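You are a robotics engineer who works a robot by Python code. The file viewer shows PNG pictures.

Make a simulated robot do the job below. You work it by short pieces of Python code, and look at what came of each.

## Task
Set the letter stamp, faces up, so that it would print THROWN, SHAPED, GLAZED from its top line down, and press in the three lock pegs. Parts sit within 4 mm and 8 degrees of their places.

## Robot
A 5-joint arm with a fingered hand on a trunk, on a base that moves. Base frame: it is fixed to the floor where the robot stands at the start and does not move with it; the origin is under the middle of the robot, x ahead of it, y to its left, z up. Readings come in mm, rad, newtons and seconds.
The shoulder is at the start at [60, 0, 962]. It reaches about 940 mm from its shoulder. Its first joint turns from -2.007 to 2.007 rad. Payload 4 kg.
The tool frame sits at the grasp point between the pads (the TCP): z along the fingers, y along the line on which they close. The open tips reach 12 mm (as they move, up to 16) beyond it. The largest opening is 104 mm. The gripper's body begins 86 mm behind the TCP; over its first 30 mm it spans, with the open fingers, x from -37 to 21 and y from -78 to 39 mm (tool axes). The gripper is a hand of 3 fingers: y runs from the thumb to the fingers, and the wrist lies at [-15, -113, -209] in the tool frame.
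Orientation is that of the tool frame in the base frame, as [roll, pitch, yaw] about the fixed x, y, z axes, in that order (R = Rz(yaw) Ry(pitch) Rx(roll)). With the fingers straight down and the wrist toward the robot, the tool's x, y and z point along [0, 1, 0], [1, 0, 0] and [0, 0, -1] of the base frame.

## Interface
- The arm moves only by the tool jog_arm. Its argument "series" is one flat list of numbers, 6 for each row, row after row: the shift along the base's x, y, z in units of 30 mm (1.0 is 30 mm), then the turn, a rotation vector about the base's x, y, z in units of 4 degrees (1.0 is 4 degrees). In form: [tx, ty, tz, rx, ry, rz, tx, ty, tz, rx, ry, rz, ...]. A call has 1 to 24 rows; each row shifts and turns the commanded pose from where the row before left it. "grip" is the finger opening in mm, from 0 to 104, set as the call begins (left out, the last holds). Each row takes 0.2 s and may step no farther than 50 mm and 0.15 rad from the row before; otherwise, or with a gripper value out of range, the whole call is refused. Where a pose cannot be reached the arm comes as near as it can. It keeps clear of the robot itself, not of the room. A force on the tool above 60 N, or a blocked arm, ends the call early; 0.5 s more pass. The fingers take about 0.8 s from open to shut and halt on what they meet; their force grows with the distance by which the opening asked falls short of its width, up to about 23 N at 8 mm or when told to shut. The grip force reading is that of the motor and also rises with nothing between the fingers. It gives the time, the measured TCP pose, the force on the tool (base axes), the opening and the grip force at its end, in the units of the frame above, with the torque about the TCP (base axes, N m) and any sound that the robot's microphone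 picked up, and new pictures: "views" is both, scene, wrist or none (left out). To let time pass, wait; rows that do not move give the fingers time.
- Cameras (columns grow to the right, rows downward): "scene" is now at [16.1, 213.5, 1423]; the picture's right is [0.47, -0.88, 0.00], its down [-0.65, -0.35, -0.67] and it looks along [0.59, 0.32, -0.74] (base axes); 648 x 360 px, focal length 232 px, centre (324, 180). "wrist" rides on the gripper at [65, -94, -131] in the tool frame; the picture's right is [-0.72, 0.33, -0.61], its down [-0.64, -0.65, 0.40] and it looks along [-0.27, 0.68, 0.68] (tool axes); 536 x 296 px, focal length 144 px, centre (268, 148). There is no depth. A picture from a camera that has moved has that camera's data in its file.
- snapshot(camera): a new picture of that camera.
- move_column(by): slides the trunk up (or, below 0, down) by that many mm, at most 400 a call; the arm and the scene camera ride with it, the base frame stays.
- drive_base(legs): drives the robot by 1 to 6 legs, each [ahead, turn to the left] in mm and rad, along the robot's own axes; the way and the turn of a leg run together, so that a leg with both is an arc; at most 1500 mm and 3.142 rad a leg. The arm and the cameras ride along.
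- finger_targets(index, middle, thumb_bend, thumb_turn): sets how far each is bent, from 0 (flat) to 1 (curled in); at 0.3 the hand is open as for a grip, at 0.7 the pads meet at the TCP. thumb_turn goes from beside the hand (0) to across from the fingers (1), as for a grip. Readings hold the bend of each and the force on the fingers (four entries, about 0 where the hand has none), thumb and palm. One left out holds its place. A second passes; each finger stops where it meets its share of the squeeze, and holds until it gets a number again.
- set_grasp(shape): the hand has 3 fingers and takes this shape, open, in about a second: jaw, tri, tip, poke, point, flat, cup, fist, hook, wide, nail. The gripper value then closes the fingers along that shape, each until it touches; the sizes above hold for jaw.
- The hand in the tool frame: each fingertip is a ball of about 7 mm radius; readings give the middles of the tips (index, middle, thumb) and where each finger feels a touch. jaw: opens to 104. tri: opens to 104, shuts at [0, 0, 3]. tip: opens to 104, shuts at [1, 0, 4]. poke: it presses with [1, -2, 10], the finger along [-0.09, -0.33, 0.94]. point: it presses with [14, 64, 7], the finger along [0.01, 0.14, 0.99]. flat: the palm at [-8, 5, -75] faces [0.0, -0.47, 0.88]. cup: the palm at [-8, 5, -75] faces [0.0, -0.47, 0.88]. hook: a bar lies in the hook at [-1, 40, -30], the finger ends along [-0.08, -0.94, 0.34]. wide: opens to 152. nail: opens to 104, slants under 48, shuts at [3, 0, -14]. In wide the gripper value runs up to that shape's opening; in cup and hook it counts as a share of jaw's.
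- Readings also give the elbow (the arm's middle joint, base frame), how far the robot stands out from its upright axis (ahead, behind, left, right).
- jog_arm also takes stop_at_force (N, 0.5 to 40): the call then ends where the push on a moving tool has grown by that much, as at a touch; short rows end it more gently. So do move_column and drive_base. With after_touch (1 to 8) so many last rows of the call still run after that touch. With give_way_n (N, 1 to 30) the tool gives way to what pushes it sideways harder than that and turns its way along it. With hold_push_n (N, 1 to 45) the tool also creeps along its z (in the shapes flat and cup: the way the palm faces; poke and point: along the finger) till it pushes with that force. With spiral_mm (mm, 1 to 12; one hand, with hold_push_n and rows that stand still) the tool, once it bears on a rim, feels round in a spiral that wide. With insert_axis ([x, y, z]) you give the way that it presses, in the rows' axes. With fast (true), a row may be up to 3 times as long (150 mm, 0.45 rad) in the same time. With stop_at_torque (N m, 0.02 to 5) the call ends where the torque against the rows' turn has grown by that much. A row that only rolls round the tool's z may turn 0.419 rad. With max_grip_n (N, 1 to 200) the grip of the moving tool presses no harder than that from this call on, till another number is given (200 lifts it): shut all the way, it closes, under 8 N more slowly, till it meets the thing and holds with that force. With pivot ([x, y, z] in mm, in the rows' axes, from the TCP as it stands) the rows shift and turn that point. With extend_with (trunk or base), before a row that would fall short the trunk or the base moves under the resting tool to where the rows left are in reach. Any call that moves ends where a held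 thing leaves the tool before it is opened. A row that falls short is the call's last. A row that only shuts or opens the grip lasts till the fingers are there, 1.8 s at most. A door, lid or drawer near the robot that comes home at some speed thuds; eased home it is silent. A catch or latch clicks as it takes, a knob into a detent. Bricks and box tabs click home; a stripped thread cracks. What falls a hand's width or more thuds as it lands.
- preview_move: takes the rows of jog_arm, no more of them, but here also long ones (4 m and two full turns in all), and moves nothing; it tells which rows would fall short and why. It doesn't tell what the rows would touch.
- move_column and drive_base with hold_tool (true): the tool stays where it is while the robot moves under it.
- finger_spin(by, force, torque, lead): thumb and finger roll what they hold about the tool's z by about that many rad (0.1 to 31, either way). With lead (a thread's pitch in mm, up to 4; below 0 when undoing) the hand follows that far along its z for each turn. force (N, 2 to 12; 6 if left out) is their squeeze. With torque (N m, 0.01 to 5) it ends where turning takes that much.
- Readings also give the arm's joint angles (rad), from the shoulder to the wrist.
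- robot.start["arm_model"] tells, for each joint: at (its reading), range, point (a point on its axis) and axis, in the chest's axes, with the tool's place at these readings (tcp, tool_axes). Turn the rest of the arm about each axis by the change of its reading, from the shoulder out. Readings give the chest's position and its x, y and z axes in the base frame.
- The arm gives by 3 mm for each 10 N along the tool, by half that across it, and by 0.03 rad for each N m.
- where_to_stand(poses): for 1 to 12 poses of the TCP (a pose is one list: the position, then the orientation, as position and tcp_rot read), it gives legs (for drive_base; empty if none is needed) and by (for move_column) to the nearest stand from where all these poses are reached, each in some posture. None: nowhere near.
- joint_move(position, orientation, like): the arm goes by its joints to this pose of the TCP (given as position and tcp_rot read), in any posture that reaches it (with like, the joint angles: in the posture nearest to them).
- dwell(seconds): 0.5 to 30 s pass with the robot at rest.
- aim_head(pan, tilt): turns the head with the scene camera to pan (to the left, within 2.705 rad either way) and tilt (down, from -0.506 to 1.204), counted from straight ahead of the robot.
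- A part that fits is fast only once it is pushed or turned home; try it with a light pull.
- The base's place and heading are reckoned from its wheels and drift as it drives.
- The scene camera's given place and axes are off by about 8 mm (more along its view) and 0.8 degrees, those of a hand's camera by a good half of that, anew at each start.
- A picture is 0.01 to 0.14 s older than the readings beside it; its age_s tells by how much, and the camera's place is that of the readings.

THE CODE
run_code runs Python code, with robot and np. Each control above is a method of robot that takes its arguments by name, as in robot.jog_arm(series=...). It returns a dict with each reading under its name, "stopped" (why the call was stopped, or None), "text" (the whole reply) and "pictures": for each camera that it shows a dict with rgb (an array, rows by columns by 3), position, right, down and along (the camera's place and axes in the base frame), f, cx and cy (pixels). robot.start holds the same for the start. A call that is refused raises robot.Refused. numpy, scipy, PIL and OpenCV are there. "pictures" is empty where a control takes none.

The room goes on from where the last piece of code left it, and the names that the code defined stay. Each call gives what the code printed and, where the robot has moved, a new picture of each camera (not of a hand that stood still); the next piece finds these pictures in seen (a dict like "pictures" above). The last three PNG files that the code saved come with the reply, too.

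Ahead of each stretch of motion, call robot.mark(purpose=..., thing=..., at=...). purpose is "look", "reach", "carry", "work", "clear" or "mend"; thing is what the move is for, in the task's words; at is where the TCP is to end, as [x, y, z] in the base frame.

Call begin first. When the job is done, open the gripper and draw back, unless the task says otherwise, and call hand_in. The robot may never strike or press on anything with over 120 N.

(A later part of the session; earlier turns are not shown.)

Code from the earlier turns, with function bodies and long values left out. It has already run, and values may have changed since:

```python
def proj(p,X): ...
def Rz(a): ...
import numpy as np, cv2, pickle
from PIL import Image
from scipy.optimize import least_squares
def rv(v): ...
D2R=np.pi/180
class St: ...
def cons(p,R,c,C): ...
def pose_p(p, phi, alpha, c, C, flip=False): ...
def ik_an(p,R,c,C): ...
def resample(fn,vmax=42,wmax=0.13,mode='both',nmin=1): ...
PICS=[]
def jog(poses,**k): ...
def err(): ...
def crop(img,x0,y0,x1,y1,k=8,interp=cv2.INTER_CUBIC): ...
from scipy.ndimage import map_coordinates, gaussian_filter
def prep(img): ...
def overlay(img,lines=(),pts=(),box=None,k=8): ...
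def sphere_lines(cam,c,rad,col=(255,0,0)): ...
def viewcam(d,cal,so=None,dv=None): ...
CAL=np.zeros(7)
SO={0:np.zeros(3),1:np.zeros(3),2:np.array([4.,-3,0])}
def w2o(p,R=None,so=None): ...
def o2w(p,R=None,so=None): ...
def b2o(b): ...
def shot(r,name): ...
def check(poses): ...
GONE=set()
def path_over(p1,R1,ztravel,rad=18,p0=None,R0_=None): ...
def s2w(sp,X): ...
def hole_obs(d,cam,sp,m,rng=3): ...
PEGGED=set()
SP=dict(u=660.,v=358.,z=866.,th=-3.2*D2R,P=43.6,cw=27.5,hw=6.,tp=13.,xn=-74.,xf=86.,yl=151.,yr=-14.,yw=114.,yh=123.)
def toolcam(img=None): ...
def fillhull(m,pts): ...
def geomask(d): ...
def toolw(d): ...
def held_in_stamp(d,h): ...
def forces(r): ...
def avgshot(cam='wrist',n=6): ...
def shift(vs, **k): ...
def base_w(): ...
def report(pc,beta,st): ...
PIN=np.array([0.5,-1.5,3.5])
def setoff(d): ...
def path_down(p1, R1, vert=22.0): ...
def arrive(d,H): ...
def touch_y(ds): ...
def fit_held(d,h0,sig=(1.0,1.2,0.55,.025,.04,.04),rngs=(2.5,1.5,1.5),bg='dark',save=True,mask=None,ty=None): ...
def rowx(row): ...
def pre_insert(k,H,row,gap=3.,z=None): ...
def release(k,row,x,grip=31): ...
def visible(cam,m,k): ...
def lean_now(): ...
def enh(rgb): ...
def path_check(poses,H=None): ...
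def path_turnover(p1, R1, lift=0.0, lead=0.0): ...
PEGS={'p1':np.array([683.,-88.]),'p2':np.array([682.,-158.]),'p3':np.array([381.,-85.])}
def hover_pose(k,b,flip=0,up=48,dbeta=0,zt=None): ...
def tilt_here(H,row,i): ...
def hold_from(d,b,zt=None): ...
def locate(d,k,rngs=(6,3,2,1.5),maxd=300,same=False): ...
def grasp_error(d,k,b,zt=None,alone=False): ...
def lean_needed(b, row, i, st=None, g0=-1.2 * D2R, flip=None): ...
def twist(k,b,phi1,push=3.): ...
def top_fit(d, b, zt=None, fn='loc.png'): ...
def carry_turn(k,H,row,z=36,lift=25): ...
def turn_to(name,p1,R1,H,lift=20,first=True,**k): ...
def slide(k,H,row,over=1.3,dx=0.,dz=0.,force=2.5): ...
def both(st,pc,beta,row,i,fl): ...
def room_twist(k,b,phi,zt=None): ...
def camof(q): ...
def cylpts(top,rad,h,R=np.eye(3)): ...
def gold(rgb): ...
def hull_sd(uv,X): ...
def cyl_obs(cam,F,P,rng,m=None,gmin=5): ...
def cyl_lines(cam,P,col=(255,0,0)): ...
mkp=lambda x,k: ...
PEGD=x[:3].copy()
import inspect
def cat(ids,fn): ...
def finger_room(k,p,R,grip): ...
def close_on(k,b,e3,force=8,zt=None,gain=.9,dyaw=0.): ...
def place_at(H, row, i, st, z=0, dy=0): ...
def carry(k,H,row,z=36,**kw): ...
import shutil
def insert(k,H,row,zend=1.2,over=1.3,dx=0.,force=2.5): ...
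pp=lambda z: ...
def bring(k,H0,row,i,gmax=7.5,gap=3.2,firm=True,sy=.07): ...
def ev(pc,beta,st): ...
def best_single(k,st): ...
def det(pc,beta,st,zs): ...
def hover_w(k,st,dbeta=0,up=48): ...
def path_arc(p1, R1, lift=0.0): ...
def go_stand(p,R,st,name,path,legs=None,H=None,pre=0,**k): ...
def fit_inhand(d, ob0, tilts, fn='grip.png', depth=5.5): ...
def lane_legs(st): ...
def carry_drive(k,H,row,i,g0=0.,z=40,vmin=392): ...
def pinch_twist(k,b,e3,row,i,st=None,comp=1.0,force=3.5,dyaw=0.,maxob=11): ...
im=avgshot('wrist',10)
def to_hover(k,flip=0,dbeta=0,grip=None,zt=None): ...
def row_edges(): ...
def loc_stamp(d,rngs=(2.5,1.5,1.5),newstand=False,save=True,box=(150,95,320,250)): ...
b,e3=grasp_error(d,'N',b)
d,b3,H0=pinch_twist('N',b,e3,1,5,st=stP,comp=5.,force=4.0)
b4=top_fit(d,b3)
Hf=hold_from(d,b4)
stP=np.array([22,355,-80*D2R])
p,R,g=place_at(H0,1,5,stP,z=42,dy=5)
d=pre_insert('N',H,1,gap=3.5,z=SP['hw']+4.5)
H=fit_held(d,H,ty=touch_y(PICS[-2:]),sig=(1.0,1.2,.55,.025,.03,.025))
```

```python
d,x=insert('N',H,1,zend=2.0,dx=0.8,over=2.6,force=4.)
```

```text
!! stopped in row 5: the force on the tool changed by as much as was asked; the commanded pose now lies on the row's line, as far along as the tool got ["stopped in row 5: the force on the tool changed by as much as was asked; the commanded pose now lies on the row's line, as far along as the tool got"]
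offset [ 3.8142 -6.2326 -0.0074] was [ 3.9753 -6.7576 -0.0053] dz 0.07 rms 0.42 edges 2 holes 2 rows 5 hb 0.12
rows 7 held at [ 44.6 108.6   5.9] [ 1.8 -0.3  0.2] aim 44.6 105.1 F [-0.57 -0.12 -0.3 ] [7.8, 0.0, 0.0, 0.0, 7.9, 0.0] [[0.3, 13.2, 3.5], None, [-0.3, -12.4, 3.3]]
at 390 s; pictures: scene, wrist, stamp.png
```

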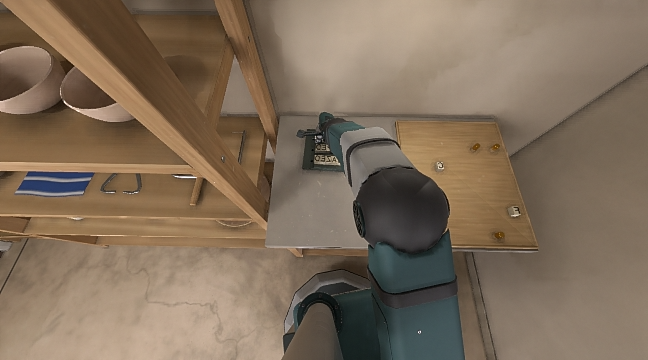

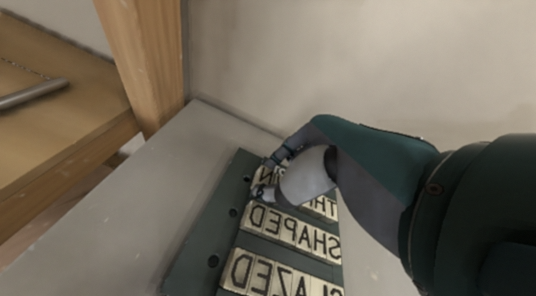

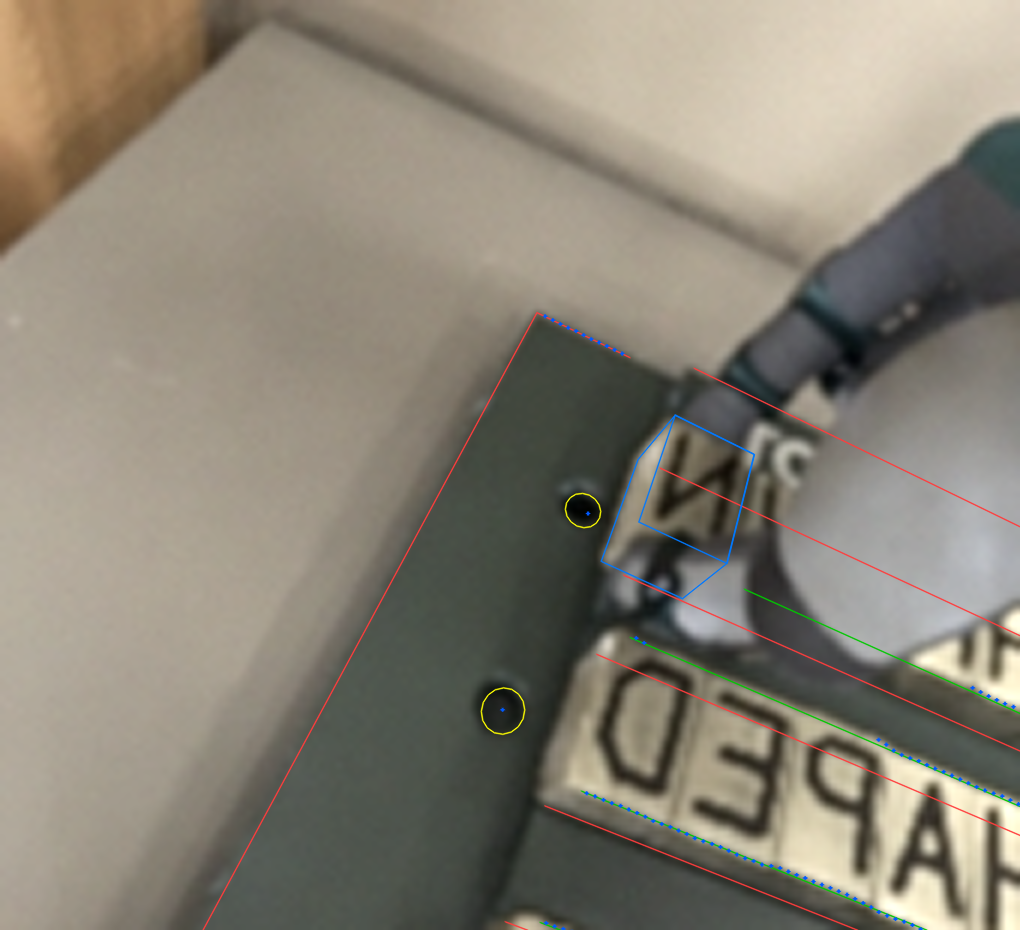

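```python
p0=St.p.copy()
r=shift([[0,-1.,-1.0],[0,-.5,-1.0],[0,0,0],[0,0,0]],views='wrist');d=shot(r,'N_feel');d['held']=H;loc_stamp(d)
print('held at',*[x.round(1) for x in held_in_stamp(d,H)],'F',forces(r),r['moment'],r['finger forces'],r['touch'])
H2_=fit_held(d,H,ty=touch_y(PICS[-1:]),sig=(1.0,1.2,.55,.025,.03,.025))
```

```text
offset [ 4.4207 -6.4697 -0.0046] was [ 3.8142 -6.2326 -0.0074] dz 0.26 rms 0.3 edges 2 holes 2 rows 4 hb 0.05
held at [ 45.  106.2   4.4] [ 1.8 -0.3  0.3] F [ 0.24 -0.17  0.32] [0.02, -0.02, 0.01] [7.9, 0.1, 0.0, 0.0, 7.9, 0.0] [[0.3, 13.0, 4.2], None, [-0.5, -12.9, 2.7]]
held shift [-0.08 -0.01 -0.22] turn deg [-0.1  0.8 -0.2] bias 0.43 n 26 rms 0.28 bottom [-4.9   0.04 17.54] touch y [0.05 0.49]
at 391 s; pictures: scene, wrist, stamp.png, held.png
```

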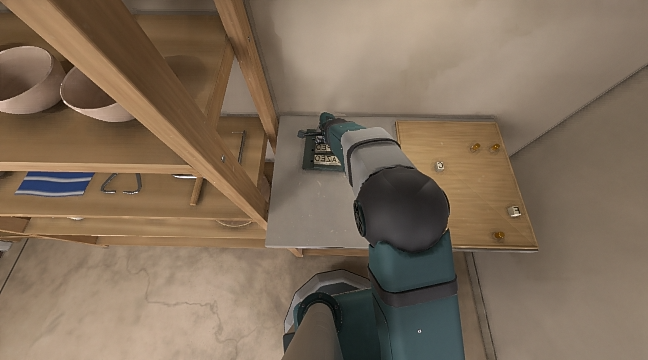

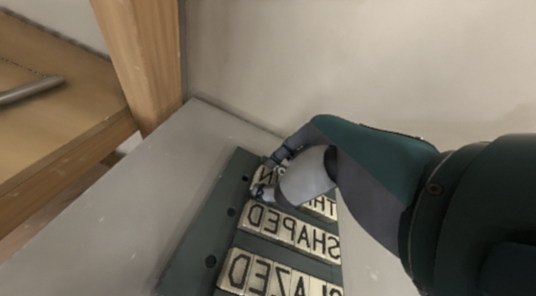

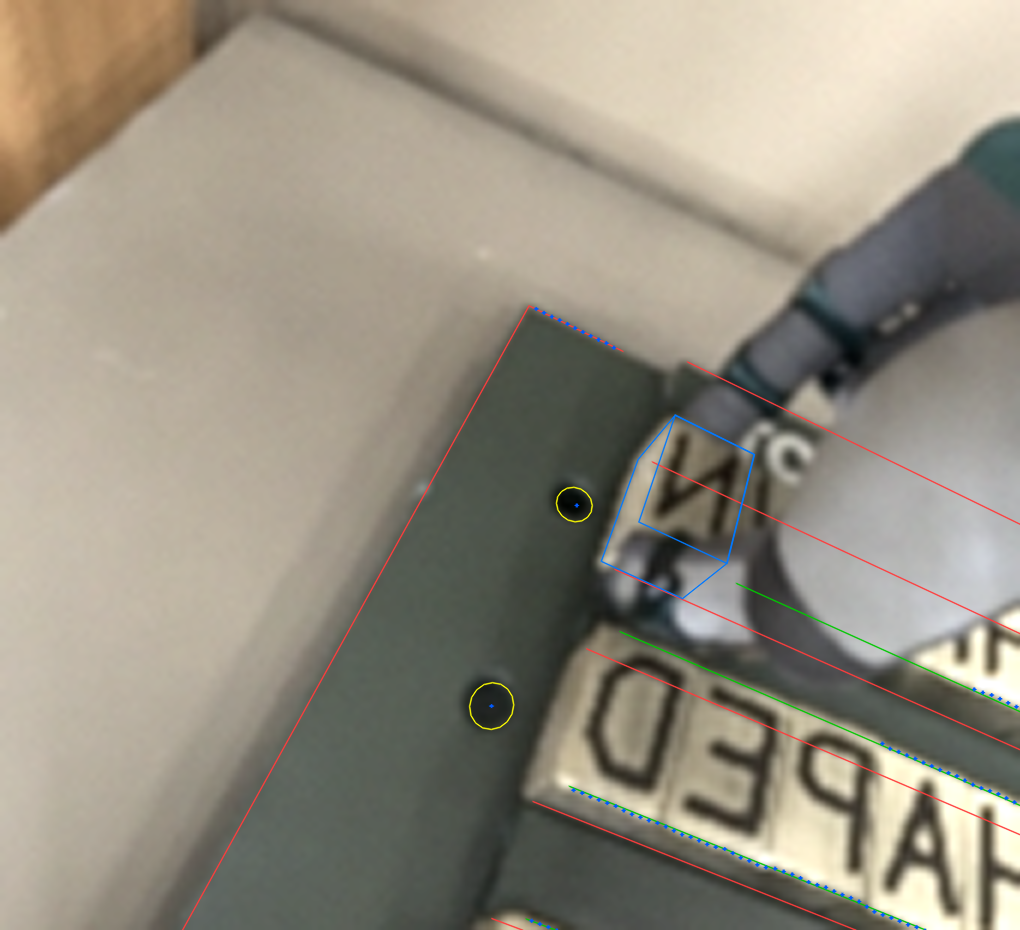

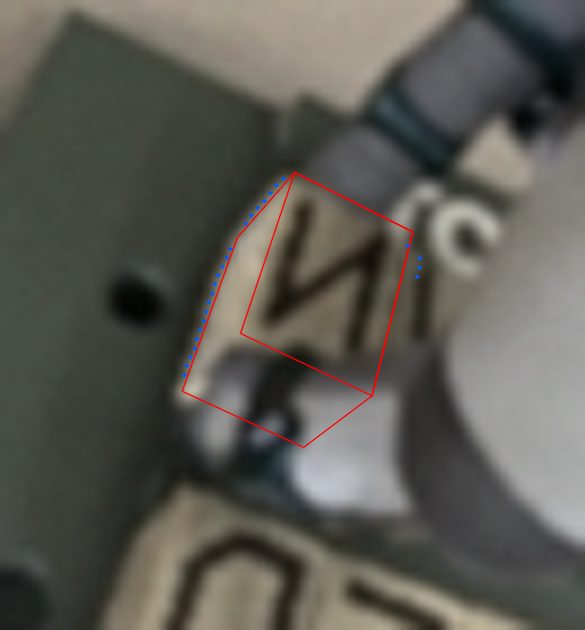

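```python
r=shift([[0,-.8,-1.2],[0,-.9,-.9],[0,-1.,0],[0,-.9,0]],stop_at_force=4.5,views='wrist');d=shot(r,'N_in2');d['held']=H;loc_stamp(d)
x,e=held_in_stamp(d,H);print('held at',x.round(1),e.round(1),'F',forces(r),r['moment'],r['finger forces'],r['touch'])
```

```text
offset [ 4.2888 -7.1531 -0.0056] was [ 4.4207 -6.4697 -0.0046] dz -0.49 rms 0.31 edges 3 holes 2 rows 5 hb 0.1
held at [ 45.1 102.9   1.4] [ 1.7 -0.3  0.1] F [-0.28  1.04  1.  ] [0.01, 0.0, 0.01] [7.9, 0.1, 0.1, 0.1, 8.0, 0.0] [[0.1, 13.0, 4.4], None, [0.1, -12.9, 2.8]]
at 393 s; pictures: scene, wrist, stamp.png
```

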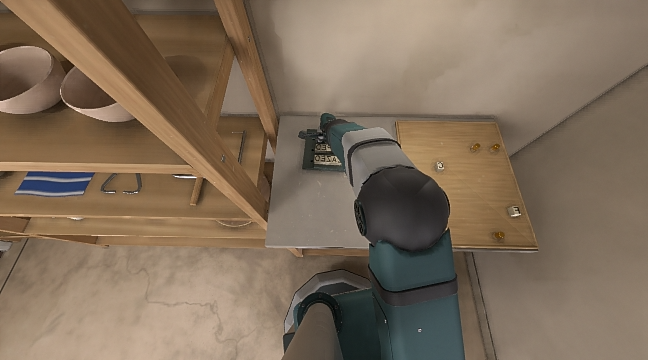

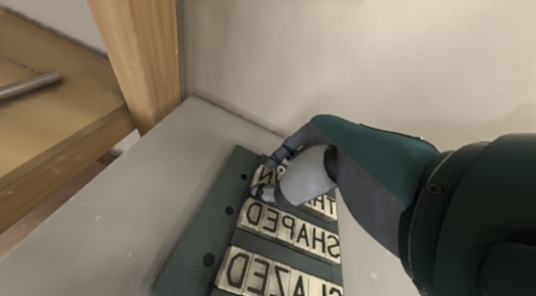

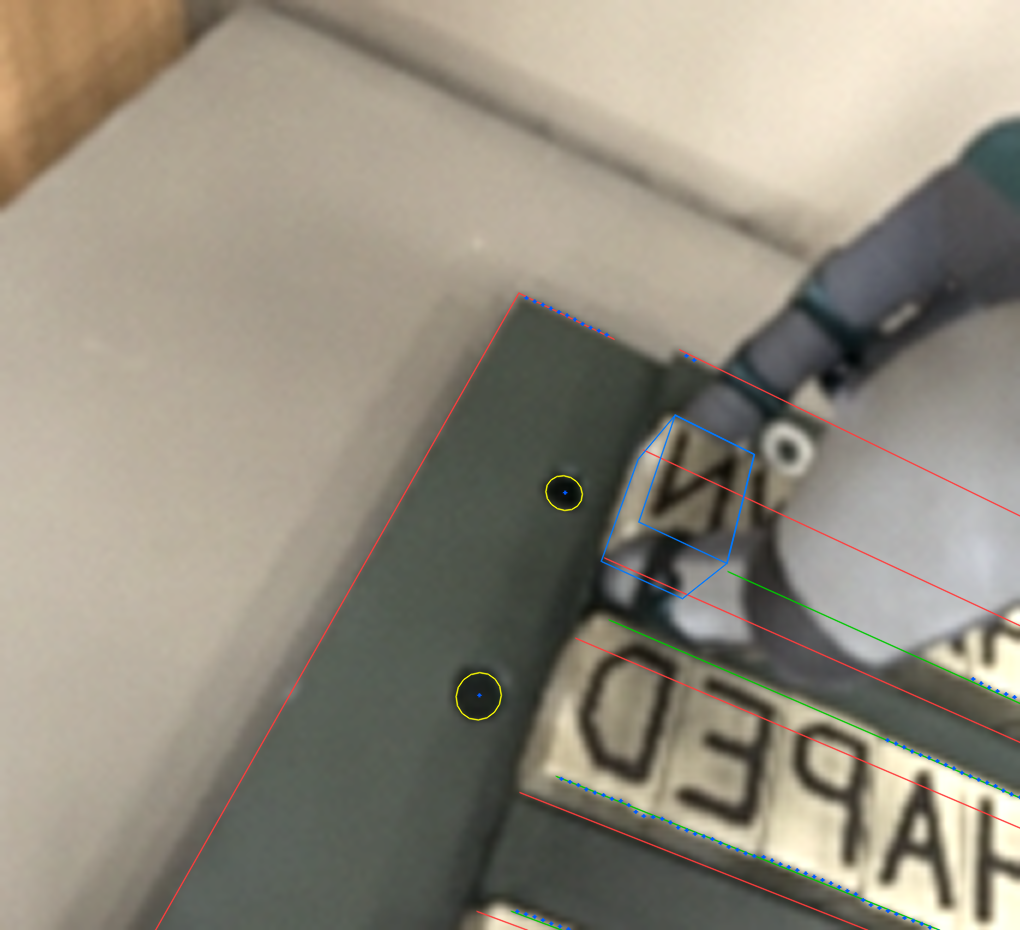

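```python
d=release('N',1,x,grip=29.)
print(PEGD);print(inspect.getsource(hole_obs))
im=avgshot('wrist',6);Image.fromarray(crop(np.clip(im*1.3,0,255).astype(np.uint8),170,130,350,296,6)).save('w.png')
```

```text
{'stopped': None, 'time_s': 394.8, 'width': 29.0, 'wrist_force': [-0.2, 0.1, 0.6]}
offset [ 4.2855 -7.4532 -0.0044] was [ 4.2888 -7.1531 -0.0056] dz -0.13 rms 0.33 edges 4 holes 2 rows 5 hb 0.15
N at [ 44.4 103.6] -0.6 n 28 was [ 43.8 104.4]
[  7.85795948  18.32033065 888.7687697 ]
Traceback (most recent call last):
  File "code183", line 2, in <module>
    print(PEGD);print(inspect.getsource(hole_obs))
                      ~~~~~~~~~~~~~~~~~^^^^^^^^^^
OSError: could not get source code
at 395 s; pictures: scene, wrist, placed.png
```

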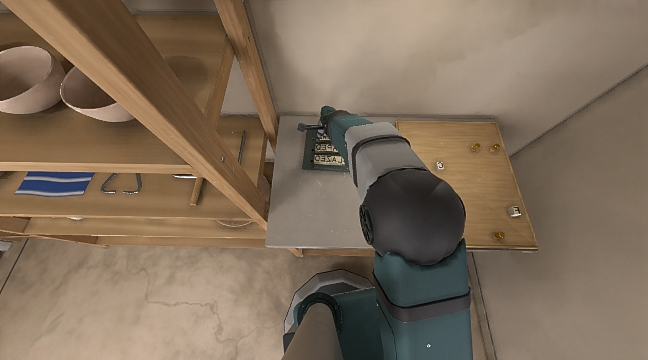

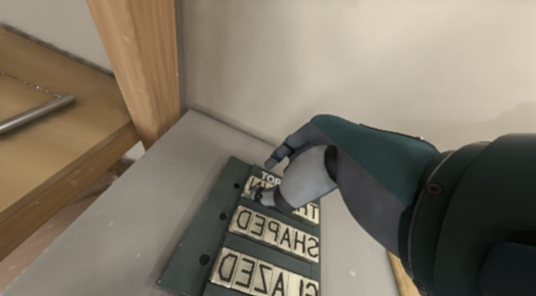

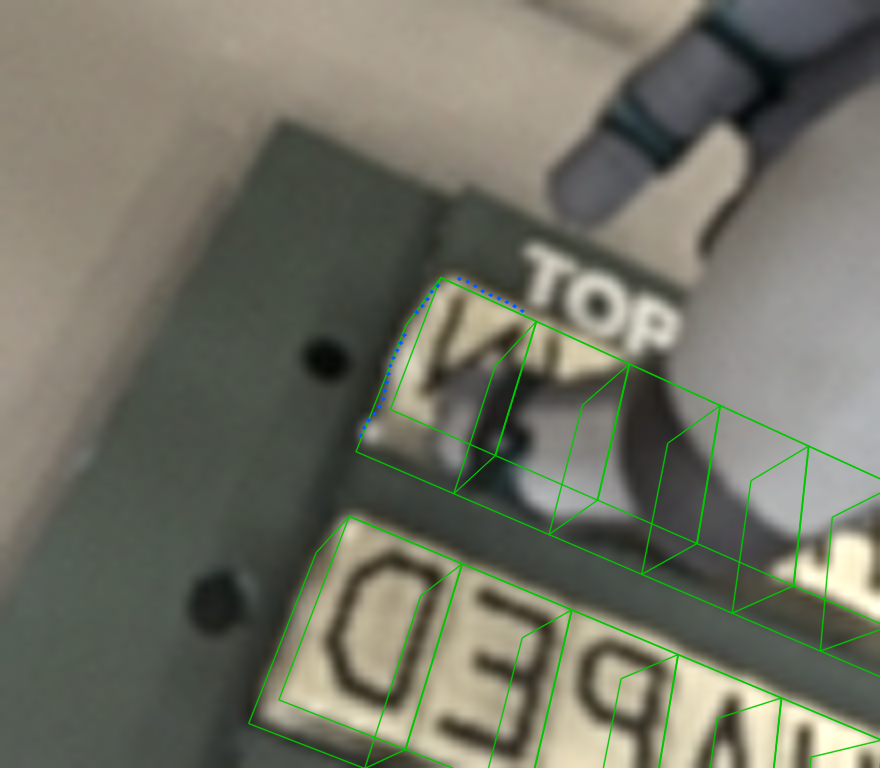

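```python
src=open('lib7.py').read();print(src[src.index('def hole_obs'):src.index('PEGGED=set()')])
PD=5.;PR,PH,PT=7.9,18.3,888.8
s0=base_w();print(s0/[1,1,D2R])
PLAN={}
for k,row in(('p1',1),('p2',2),('p3',3)):
    pc=s2w(SP,[rowx(row),SP['yh'],PH-PD]);p,R,ph=report(pc,SP['th']-1.5*D2R,s0)
    pk=w2o(np.r_[PEGS[k],PT-PD]);Rk,be=pose_p(pk+[0,0,3.5],ph,0,St.c,St.C);pp_=pk-Rk@PIN
    print('   pick',k,ik_an(pp_,Rk,St.c,St.C).round(2),ik_an(pp_+[0,0,45],Rk,St.c,St.C).round(2),finger_room(k,*o2w(pp_,Rk),34));PLAN[k]=(row,ph)
```

```text
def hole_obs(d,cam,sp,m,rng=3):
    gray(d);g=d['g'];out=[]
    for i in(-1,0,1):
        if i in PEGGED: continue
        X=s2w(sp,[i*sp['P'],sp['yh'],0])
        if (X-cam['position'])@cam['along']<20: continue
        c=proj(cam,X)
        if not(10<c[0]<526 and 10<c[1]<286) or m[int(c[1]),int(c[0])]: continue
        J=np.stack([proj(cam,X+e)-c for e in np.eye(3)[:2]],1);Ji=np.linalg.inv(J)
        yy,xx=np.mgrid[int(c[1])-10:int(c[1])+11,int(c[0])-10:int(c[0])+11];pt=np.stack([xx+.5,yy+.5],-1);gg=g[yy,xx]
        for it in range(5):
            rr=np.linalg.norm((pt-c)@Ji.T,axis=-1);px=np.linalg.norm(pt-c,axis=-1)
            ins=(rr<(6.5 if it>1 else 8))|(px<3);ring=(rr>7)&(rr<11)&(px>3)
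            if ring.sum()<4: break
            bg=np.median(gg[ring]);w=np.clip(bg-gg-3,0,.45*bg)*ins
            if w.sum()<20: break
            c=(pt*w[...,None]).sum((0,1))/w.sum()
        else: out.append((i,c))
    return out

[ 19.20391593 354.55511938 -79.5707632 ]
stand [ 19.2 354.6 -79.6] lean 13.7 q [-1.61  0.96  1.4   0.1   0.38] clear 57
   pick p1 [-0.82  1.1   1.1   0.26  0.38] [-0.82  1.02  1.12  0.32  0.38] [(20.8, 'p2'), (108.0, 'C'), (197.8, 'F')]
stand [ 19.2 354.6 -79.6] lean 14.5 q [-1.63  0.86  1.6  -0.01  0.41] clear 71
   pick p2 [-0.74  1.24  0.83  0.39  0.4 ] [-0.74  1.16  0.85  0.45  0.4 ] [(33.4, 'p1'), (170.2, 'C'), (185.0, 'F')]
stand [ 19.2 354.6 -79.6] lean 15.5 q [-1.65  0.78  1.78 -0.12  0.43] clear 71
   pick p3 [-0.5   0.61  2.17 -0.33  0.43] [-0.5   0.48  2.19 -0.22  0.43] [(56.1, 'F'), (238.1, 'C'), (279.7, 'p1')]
at 395 s; pictures: none, as the robot has not moved
```

```python
def peg_pose(xy,ph,up=0.,off=np.zeros(3),depth=None):
    pk=w2o(np.r_[xy,PT-(PD if depth is None else depth)+up])+off;p=pk+[0,0,3.5]
    for i in range(3): R,_=pose_p(p,ph,0,St.c,St.C);p=pk-R@PIN
    return p,R
def fit_peg(d,xy,rngs=(5,3,2,1.5),fn='loc.png',box=None):
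    cam=viewcam(d,CAL,SO[d['stand']],d['dv']);rgb=d['pics']['wrist']['rgb'];F=prep(gold(rgb));m=geomask(d);x=np.r_[xy,0.].astype(float);x0=x.copy()
    P=lambda z:cylpts(np.r_[z[:2],PT],PR,PH)
    for rng in rngs:
        X=cyl_obs(cam,F,P(x),rng,m)
        o=least_squares(lambda z:np.r_[hull_sd(proj(cam,P(z)),X)-z[2],(z-x0)*[.05,.05,2]],x,loss='soft_l1',f_scale=.3);x=o.x
    uv=proj(cam,np.r_[x[:2],PT-9]);tips=np.array(d['r']['fingertips']);ct=toolcam()
    Image.fromarray(overlay(rgb,cyl_lines(cam,P(x))+sphere_lines(ct,tips[0],7,(0,255,0))+sphere_lines(ct,tips[2],7,(0,255,0)),X,box or (uv[0]-35,uv[1]-35,uv[0]+45,uv[1]+35),9)).save(fn)
    print('peg',x[:2].round(1),'map',np.round(xy,1),'bias',round(x[2],2),'n',len(X),'rms',np.sqrt(np.mean(o.fun**2)).round(2));return x[:2]
def peg_hover(k,grip=34):
    p1,R1=peg_pose(PEGS[k],PLAN[k][1],up=42)
    robot.mark(purpose='reach',thing='lock peg',at=w2o(np.r_[PEGS[k],PT-1]).round().tolist())
    poses=resample(path_over(p1,R1,max(p1[2],St.p[2]),rad=8),vmax=46,wmax=.14);A=path_check(poses)
    print('rows',len(poses),'clear',A[:,0].min().round(),'lowest',A[:,1].min().round())
    assert check(poses) and A[:,0].min()>15 and A[:,1].min()>900
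    r=jog(poses,views='wrist',grip=grip);assert r['stopped'] is None;err()
    d=shot(r,k+'_hover');d['dv'][2]=.5;return d,fit_peg(d,PEGS[k])
SOS=SO[St.stand].copy()
d,xy=peg_hover('p1')
```

```text
rows 15 clear 62.0 lowest 917.0
read-cmd [-0.6  0.3 -2.6] [-0.004   0.0004  0.0048] fk-cmd [-0.6  0.4 -2.8] [-0.0023  0.0027  0.0039]
peg [676.9 -90.6] map [679.9 -88.8] bias 0.12 n 22 rms 0.12
at 398 s; pictures: scene, wrist, loc.png
```

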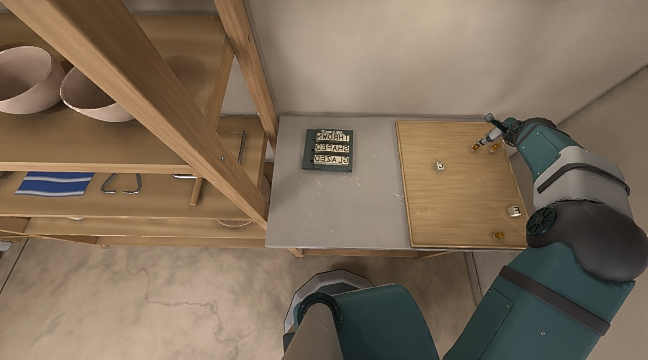

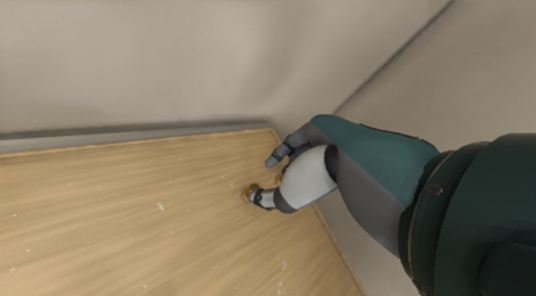

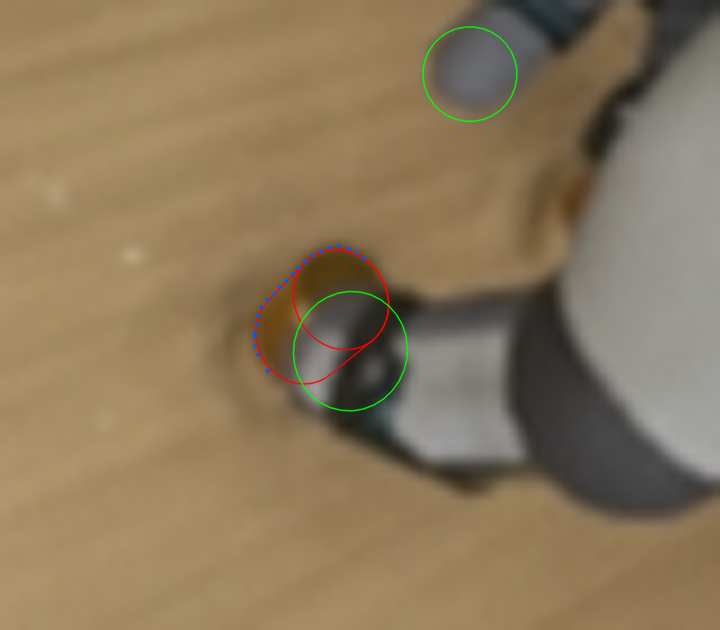

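```python
def peg_down(k,xy,grip=34):
    d=PICS[-1];setoff(d);p,R=peg_pose(xy,PLAN[k][1],up=.7,off=St.off)
    poses=resample(path_down(p,R),vmax=24);assert check(poses)
    r=jog(poses,grip=grip,views='wrist');assert r['stopped'] is None;err()
    d=shot(r,k+'_down');d['dv'][2]=.5;xy=fit_peg(d,xy,rngs=(3,2,1.5));p,R=toolw(d)
    e3=np.r_[xy,PT-PD]-(p+R@PIN);y=R[:,1];print('pinch error (along, across, up)',(Rz(-np.arctan2(y[1],y[0]))@e3).round(2),'tips',r['fingertips'][0],r['fingertips'][2],'lean',np.round(np.array(lean_now())/D2R,1))
    return d,xy,e3
d,xy,e3=peg_down('p1',xy)
```

```text
read-cmd [ 1.7 -2.   2. ] [-0.0007  0.0044 -0.0019] fk-cmd [ 1.2 -2.1  1.4] [-0.0006  0.0043 -0.0006]
peg [677.9 -91.5] map [676.9 -90.6] bias -0.09 n 39 rms 0.29
pinch error (along, across, up) [-0.97  0.98 -2.82] tips [-0.2, 23.1, 4.5] [0.2, -24.4, 3.1] lean [ 13.5   0.2 -28.6]
at 399 s; pictures: scene, wrist, loc.png
```

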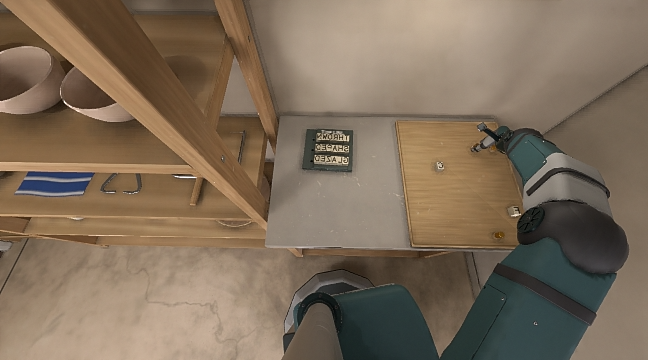

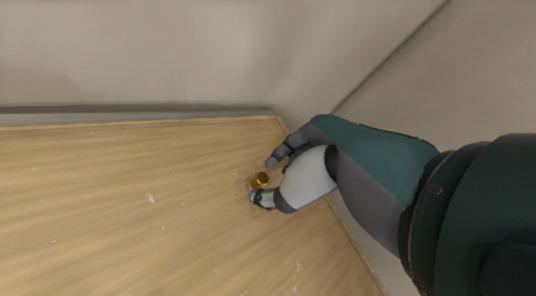

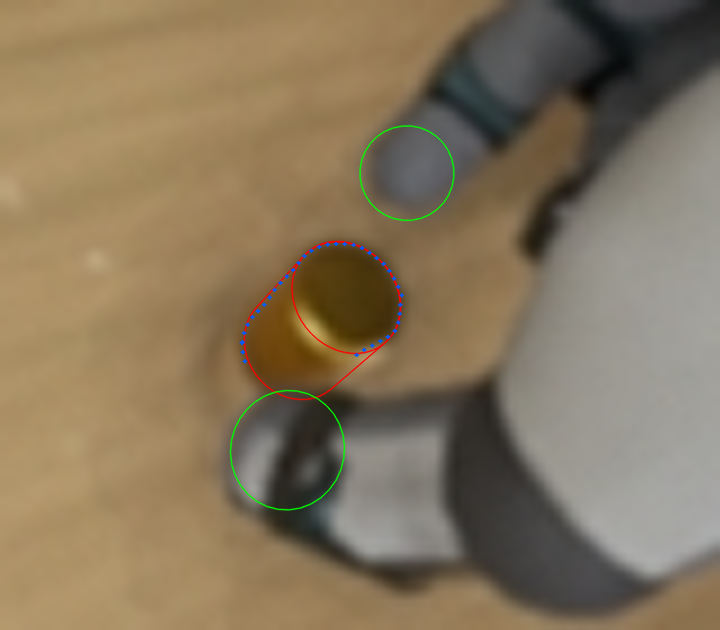

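```python
d=close_on('p1',None,e3+[0,0,-.6],force=14,gain=.95);d['dv'][2]=.5
xy2=fit_peg(d,xy,rngs=(2,1.5));p,R=toolw(d);top=R.T@(np.r_[xy2,PT]-p);ax=R.T@[0,0,1.];print('top in tool',top.round(2),'axis',ax.round(3),'depth',((top-[.3,0,3.5])@ax).round(1))
```

```text
t 400.9 width 11.9 forces [13.2, 0.1, 0.0, 0.0, 13.2, 0.1] touch [[0.5, 7.5, 3.9], None, [1.3, -9.2, 2.4]] F [0.2, 0.7, 0.2]
peg [678.6 -92.5] map [677.9 -91.5] bias -0.12 n 17 rms 0.13
top in tool [ 1.53 -0.16 -2.47] axis [ 0.236 -0.003 -0.972] depth 6.1
at 401 s; pictures: scene, wrist, loc.png
```

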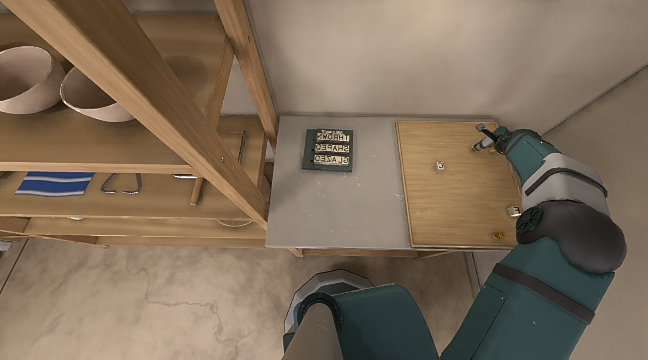

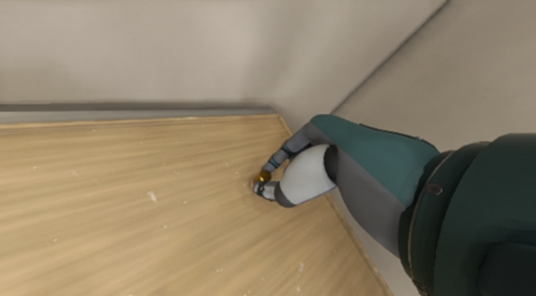

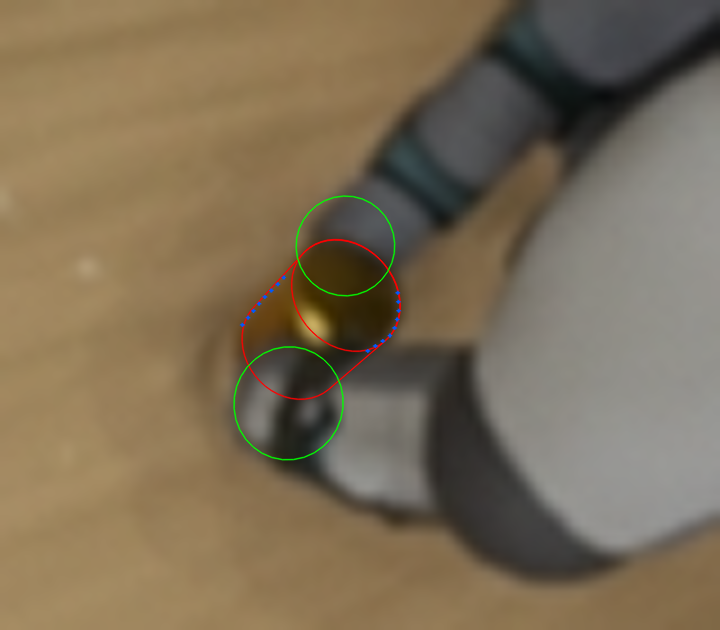

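```python
HP=(top,ax);GONE.add('p1');St.off=np.zeros(3)
robot.mark(purpose='carry',thing='lock peg',at=w2o(s2w(SP,[rowx(1),SP['yh'],17])).round().tolist())
p0,R0_=St.p.copy(),St.R.copy()
r=jog([(p0+[0,0,z],R0_) for z in(3,8,14,22)],stop_at_force=10,views='wrist');d=shot(r,'p1_lift')
print(r['wrist_force'],r['finger forces'],r['touch'],[l for l in r['text'].split('\n') if 'sound' in l or 'click' in l])
im=avgshot('wrist',6);Image.fromarray(overlay(np.clip((im-15)*1.5,0,255).astype(np.uint8),[],[],(225,150,295,220),11)).save('w.png')
```

```text
[0.0, -0.9, -0.5] [12.8, 0.0, 0.0, 0.0, 12.9, 0.1] [[-0.4, 6.8, 3.6], None, [0.9, -10.1, 2.7]] []
at 402 s; pictures: scene, wrist, w.png
```

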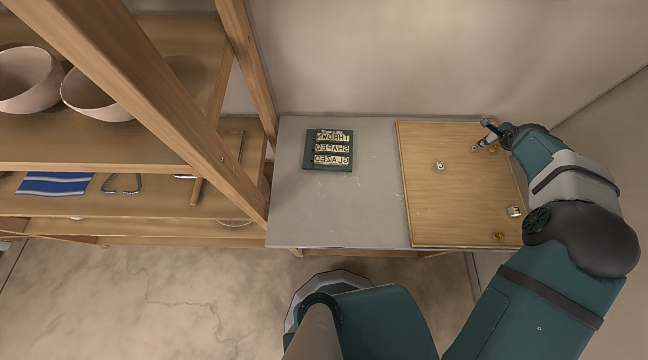

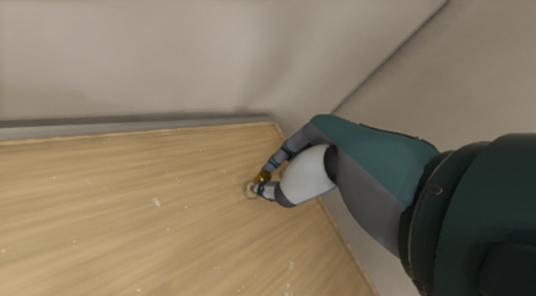

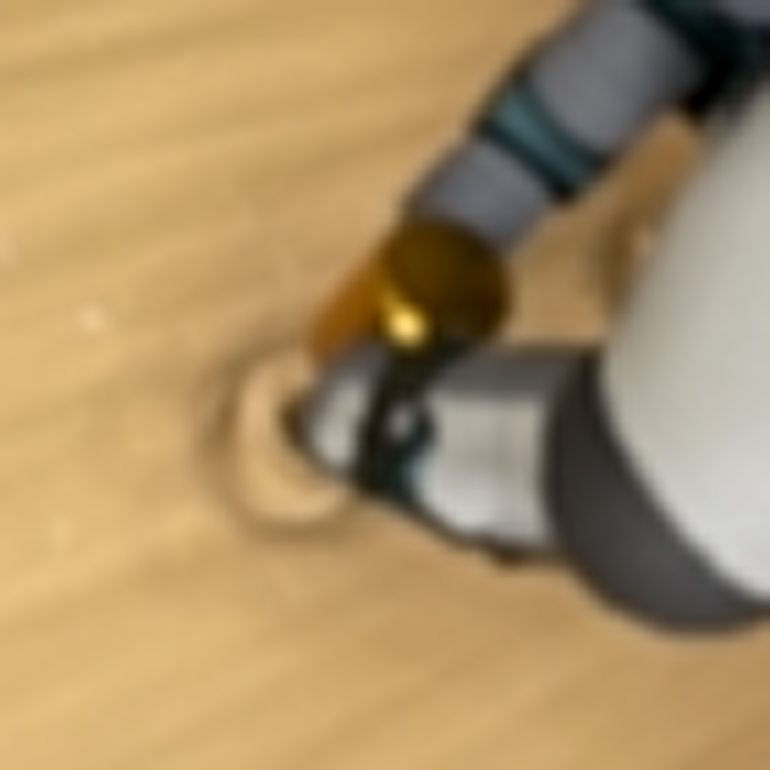

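```python
def axR(ax):
    x=np.cross([0,1.,0],ax);x/=np.linalg.norm(x);return np.stack([x,np.cross(ax,x),ax],1)
def pegpts(hp): return cylpts(hp[0],PR,PH,axR(hp[1]))
def fit_heldpeg(d,hp,ds,rngs=(2.5,1.5,1.5),avg=4):
    rgb=avgshot('wrist',avg) if avg else d['pics']['wrist']['rgb'].astype(float);ct=toolcam();F=prep(gold(rgb));ty=touch_y(ds)
    tips=np.array(d['r']['fingertips']);circ=lambda c,r:np.array([l[0] for l in sphere_lines(ct,c,r)]);m=np.zeros((296,536),np.uint8)
    fillhull(m,np.r_[circ(tips[2],9.5),[(273,181),(273,208),(285,218),(298,215)]]);m=m>0
    cen=hp[0]-6*hp[1]
    def mk(x):
        Q=rv(np.r_[x[3:5],0]);return cen+x[:3]+Q@(hp[0]-cen),Q@hp[1]
    x=np.zeros(6)
    for rng in rngs:
        X=cyl_obs(ct,F,pegpts(mk(x)),rng,m,gmin=4)
        def f(z):
            e=hull_sd(proj(ct,pegpts(mk(z))),X)-z[5]
            return np.r_[np.sign(e)*np.sqrt(2*0.09*(np.sqrt(1+e*e/0.09)-1))/.45,z/[1,1.5,.8,.015,.025,.2],(cen[1]+z[1]-ty[0]+.6)/(ty[1]+.15)]
        o=least_squares(f,x,x_scale=[1,1,1,.05,.05,.3]);x=o.x
    h=mk(x);print('peg shift',x[:3].round(2),'turn',(x[3:5]/D2R).round(1),'bias',round(x[5],2),'n',len(X),'top',h[0].round(2),'touch',np.round(ty,2))
    Image.fromarray(overlay(np.clip(rgb*1.5,0,255).astype(np.uint8),cyl_lines(ct,pegpts(h)),X,(230,150,290,210),12)).save('held.png');return h
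def hole_pose(hp,row,z,dx=0.,dy=0.,zref=-8.):
    # z: height of the head's underside over the plate; the pin's end is put on the hole's axis
    tip=hp[0]-hp[1]*(PH-zref);pos=w2o(s2w(SP,[rowx(row)+dx,SP['yh']+dy,z+zref]))+St.off
    R0_=axR(hp[1]).T;mk=lambda b:Rz(b)@R0_
    y=R0_[:,1];b0=b2o(SP['th'])-np.arctan2(y[1],y[0])
    b=least_squares(lambda x:[cons(pos-mk(x[0])@tip,mk(x[0]),St.c,St.C)],[b0]).x[0]
    return pos-mk(b)@tip,mk(b),(b-b0)/D2R
def peg_in_stamp(d,hp,zref=-8.):
    p,R=toolw(d);Rs=Rz(-SP['th']);o=np.array([SP['u'],SP['v'],SP['z']]);a=Rs@R@hp[1]
    tip=Rs@(p+R@(hp[0]-hp[1]*(PH-zref))-o);return np.r_[tip[:2],tip[2]-zref],np.arcsin(a[:2])/D2R
def peg_carry(k,hp,z=42):
    row=PLAN[k][0];St.off=np.zeros(3);p1,R1,th=hole_pose(hp,row,z);print('pinch heading in the stamp',round(th,1))
    poses=resample(path_over(p1,R1,p1[2]+5,rad=12),vmax=42);A=path_check(poses)
    assert check(poses) and A[:,0].min()>15
    r=jog(poses,views='wrist');assert r['stopped'] is None and r['touch'][0] and r['touch'][2]
    d=shot(r,k+'_above');d['heldpts']=pegpts(hp);loc_stamp(d,rngs=(3.5,2.5,1.5,1.5),box=(170,125,340,296));return d
HP=(np.array([1.5,-1.5,-2.6]),HP[1]);SO[St.stand]=SOS.copy();PEGGED.clear()
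d=peg_carry('p1',HP)
HP=fit_heldpeg(d,HP,PICS[-3:]);print('peg at',*[v.round(1) for v in peg_in_stamp(d,HP)])
```

```text
pinch heading in the stamp -1.5
offset [ 0.6588 -2.7829 -0.0197] was [ 4.2855 -7.4532 -0.0044] dz -0.05 rms 0.8 edges 4 holes 3 rows 5 hb 0.07
peg shift [ 0.3   0.   -0.84] turn [ 0.2 -0.7] bias 0.12 n 32 top [ 1.87 -1.47 -3.42] touch [-1.28  0.33]
peg at [ 42.8 126.4  43.3] [0.2 0.8]
at 406 s; pictures: scene, wrist, stamp.png, held.png
```

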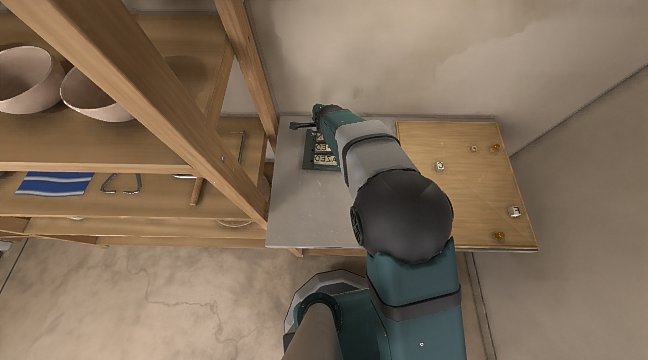

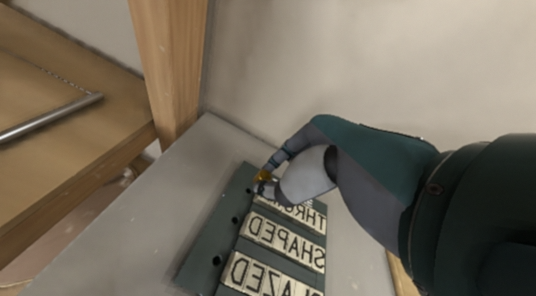

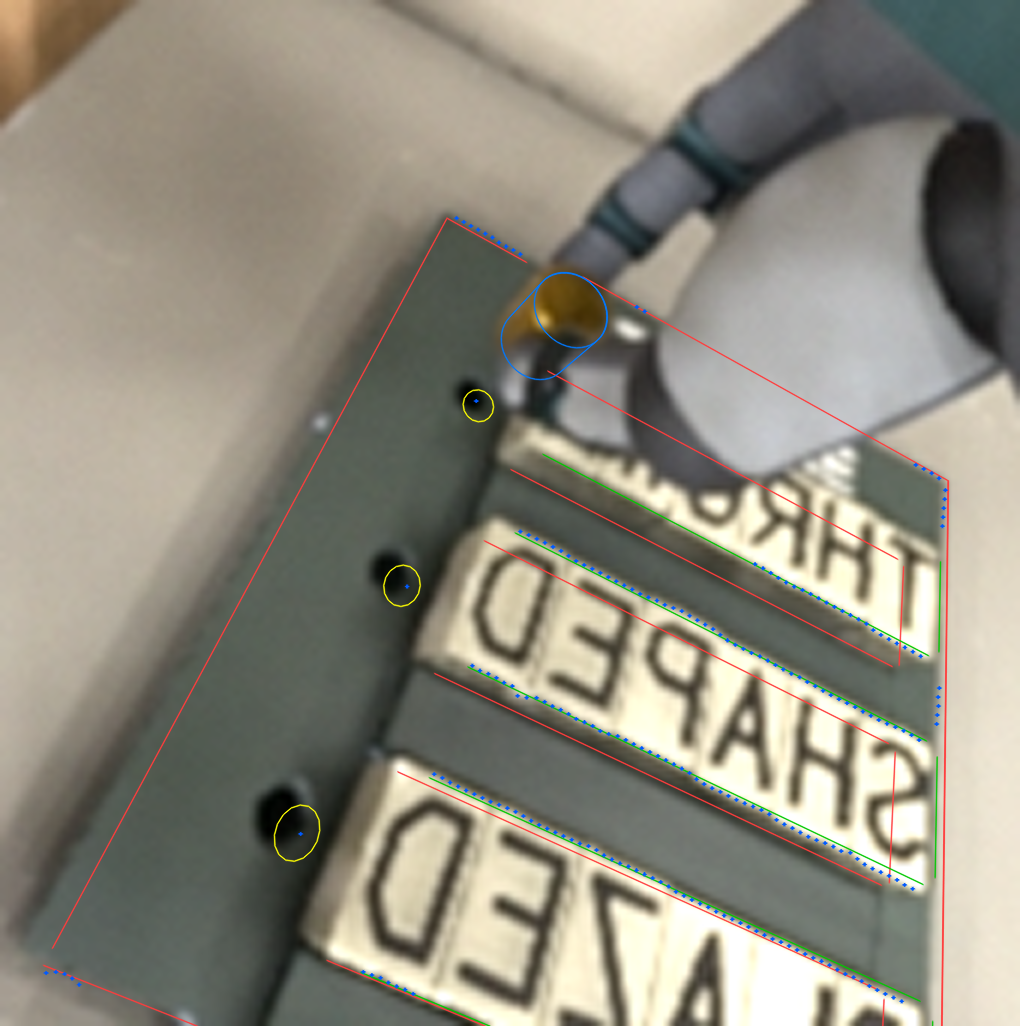

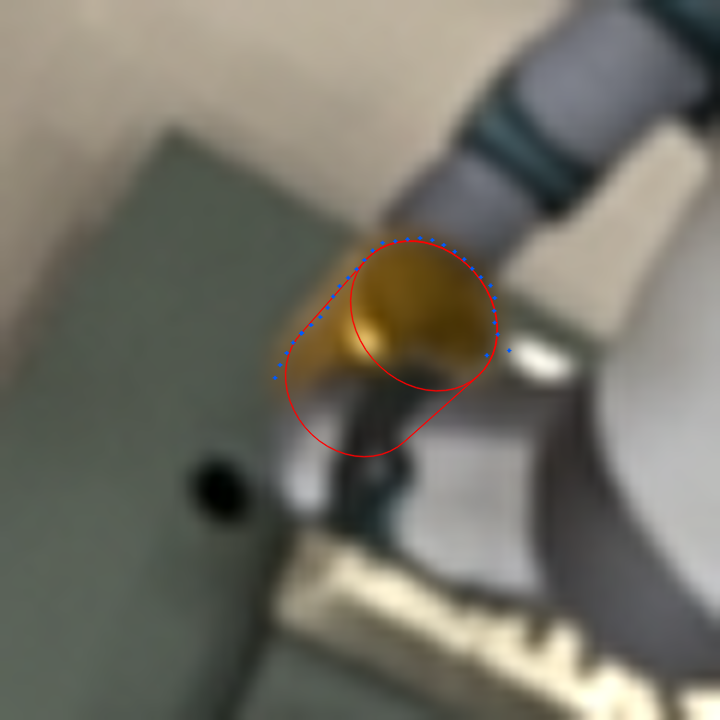

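```python
def hole_obs(d,cam,sp,m,rng=3):
    g=d['pics']['wrist']['rgb'].astype(float).mean(2);gs=gaussian_filter(g,1.0);out=[]
    for i in(-1,0,1):
        if i in PEGGED: continue
        X=s2w(sp,[i*sp['P'],sp['yh'],0])
        if (X-cam['position'])@cam['along']<20: continue
        c=proj(cam,X)
        if not(12<c[0]<524 and 12<c[1]<284) or m[int(c[1]),int(c[0])]: continue
        J=np.stack([proj(cam,X+e)-c for e in np.eye(3)[:2]],1);Ji=np.linalg.inv(J)
        yy,xx=np.mgrid[int(c[1])-11:int(c[1])+12,int(c[0])-11:int(c[0])+12];pt=np.stack([xx+.5,yy+.5],-1);gg=g[yy,xx];G=gs[yy,xx]
        near=(np.linalg.norm((pt-c)@Ji.T,axis=-1)<6)&~m[yy,xx];j=np.argmin(np.where(near,G,999));c=pt.reshape(-1,2)[j];lo=G.ravel()[j]
        for it in range(5):
            rr=np.linalg.norm((pt-c)@Ji.T,axis=-1);ring=(rr>6)&(rr<9)&~m[yy,xx]
            if ring.sum()<4: break
            bg=np.percentile(gg[ring],35);w=np.clip((bg-gg)/(bg-lo)-.25,0,.5)*(rr<6.3)
            if bg-lo<8 or w.sum()<1.5: break
            c=(pt*w[...,None]).sum((0,1))/w.sum()
        else: out.append((i,c))
    return out
def fresh(d,n=5):
    im=avgshot('wrist',n);d['pics']['wrist']=dict(d['pics']['wrist'],rgb=np.clip(im+.5,0,255).astype(np.uint8))
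    for k_ in('F','g','G'): d.pop(k_,None)
    return d
print([k_ for k_ in d], d['pics']['wrist'].get('age_s'))
fresh(d);d['heldpts']=pegpts(HP);SO[St.stand]=SOS.copy()
loc_stamp(d,rngs=(2.5,2.5,1.5,1.5),box=(170,125,340,296));print('peg at',*[v.round(1) for v in peg_in_stamp(d,HP)])
```

```text
['name', 'r', 'pics', 'cmd', 'stand', 'dv', 'use', 'fp', 'heldpts', 'placed', 'extra', 'gm', 'G', 'g', 'so', 'sobs'] 0.02
offset [ 3.8459 -6.98   -0.0059] was [ 4.2855 -7.4532 -0.0044] dz -0.63 rms 0.41 edges 4 holes 3 rows 5 hb 0.15
peg at [ 42.2 123.6  42.7] [0.3 0.7]
at 406 s; pictures: stamp.png
```

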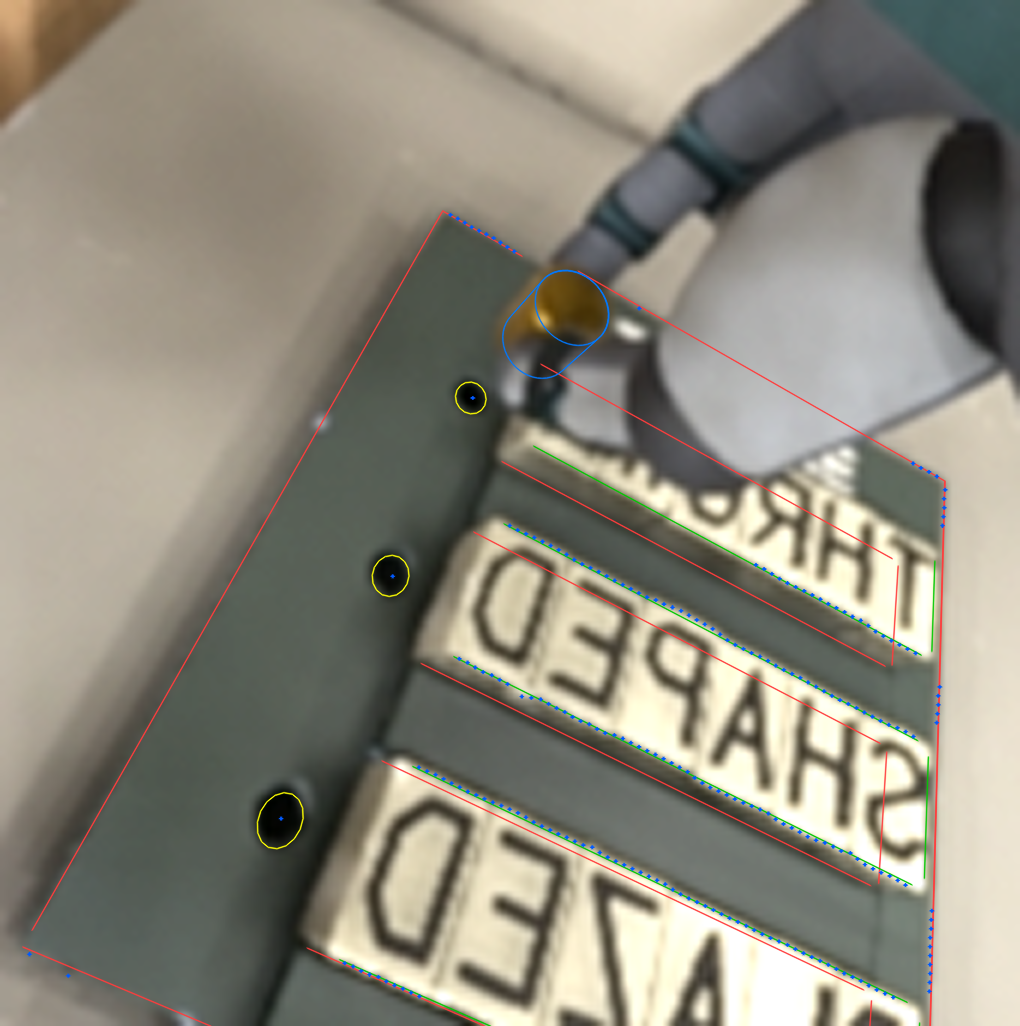

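```python
def peg_pre(k,hp,z=14.,dx=0.):
    row=PLAN[k][0];p,R,th=hole_pose(hp,row,z,dx=dx);poses=resample(path_down(p,R,vert=14),vmax=16);assert check(poses)
    r=jog(poses,views='wrist');assert r['stopped'] is None;err()
    d=fresh(shot(r,k+'_pre'));d['heldpts']=pegpts(hp);loc_stamp(d,box=(170,125,340,296))
    hp=fit_heldpeg(d,hp,PICS[-4:],avg=0);print('peg at',*[v.round(1) for v in peg_in_stamp(d,hp)],'F',forces(r),r['finger forces'],r['touch']);return d,hp
d,HP=peg_pre('p1',HP,z=14.5,dx=.3)
```

```text
read-cmd [-0.7  0.5 -0.5] [-0.     -0.0026  0.0046] fk-cmd [-0.2  0.9  0.4] [-0.     -0.0029  0.0032]
offset [ 4.424  -6.8065 -0.0032] was [ 3.8459 -6.98   -0.0059] dz -0.15 rms 0.25 edges 3 holes 2 rows 4 hb 0.1
peg shift [ 0.25 -0.19 -0.41] turn [ 0.1 -0.4] bias 0.03 n 30 top [ 2.16 -1.65 -3.82] touch [-1.29  0.3 ]
peg at [ 43.8 126.2  15.7] [0.  0.5] F [ 0.06  0.51 -0.8 ] [12.5, 0.0, 0.0, 0.1, 12.6, 0.0] [[-0.1, 6.5, 4.7], None, [0.9, -9.1, 2.4]]
at 407 s; pictures: scene, wrist, stamp.png, held.png
```

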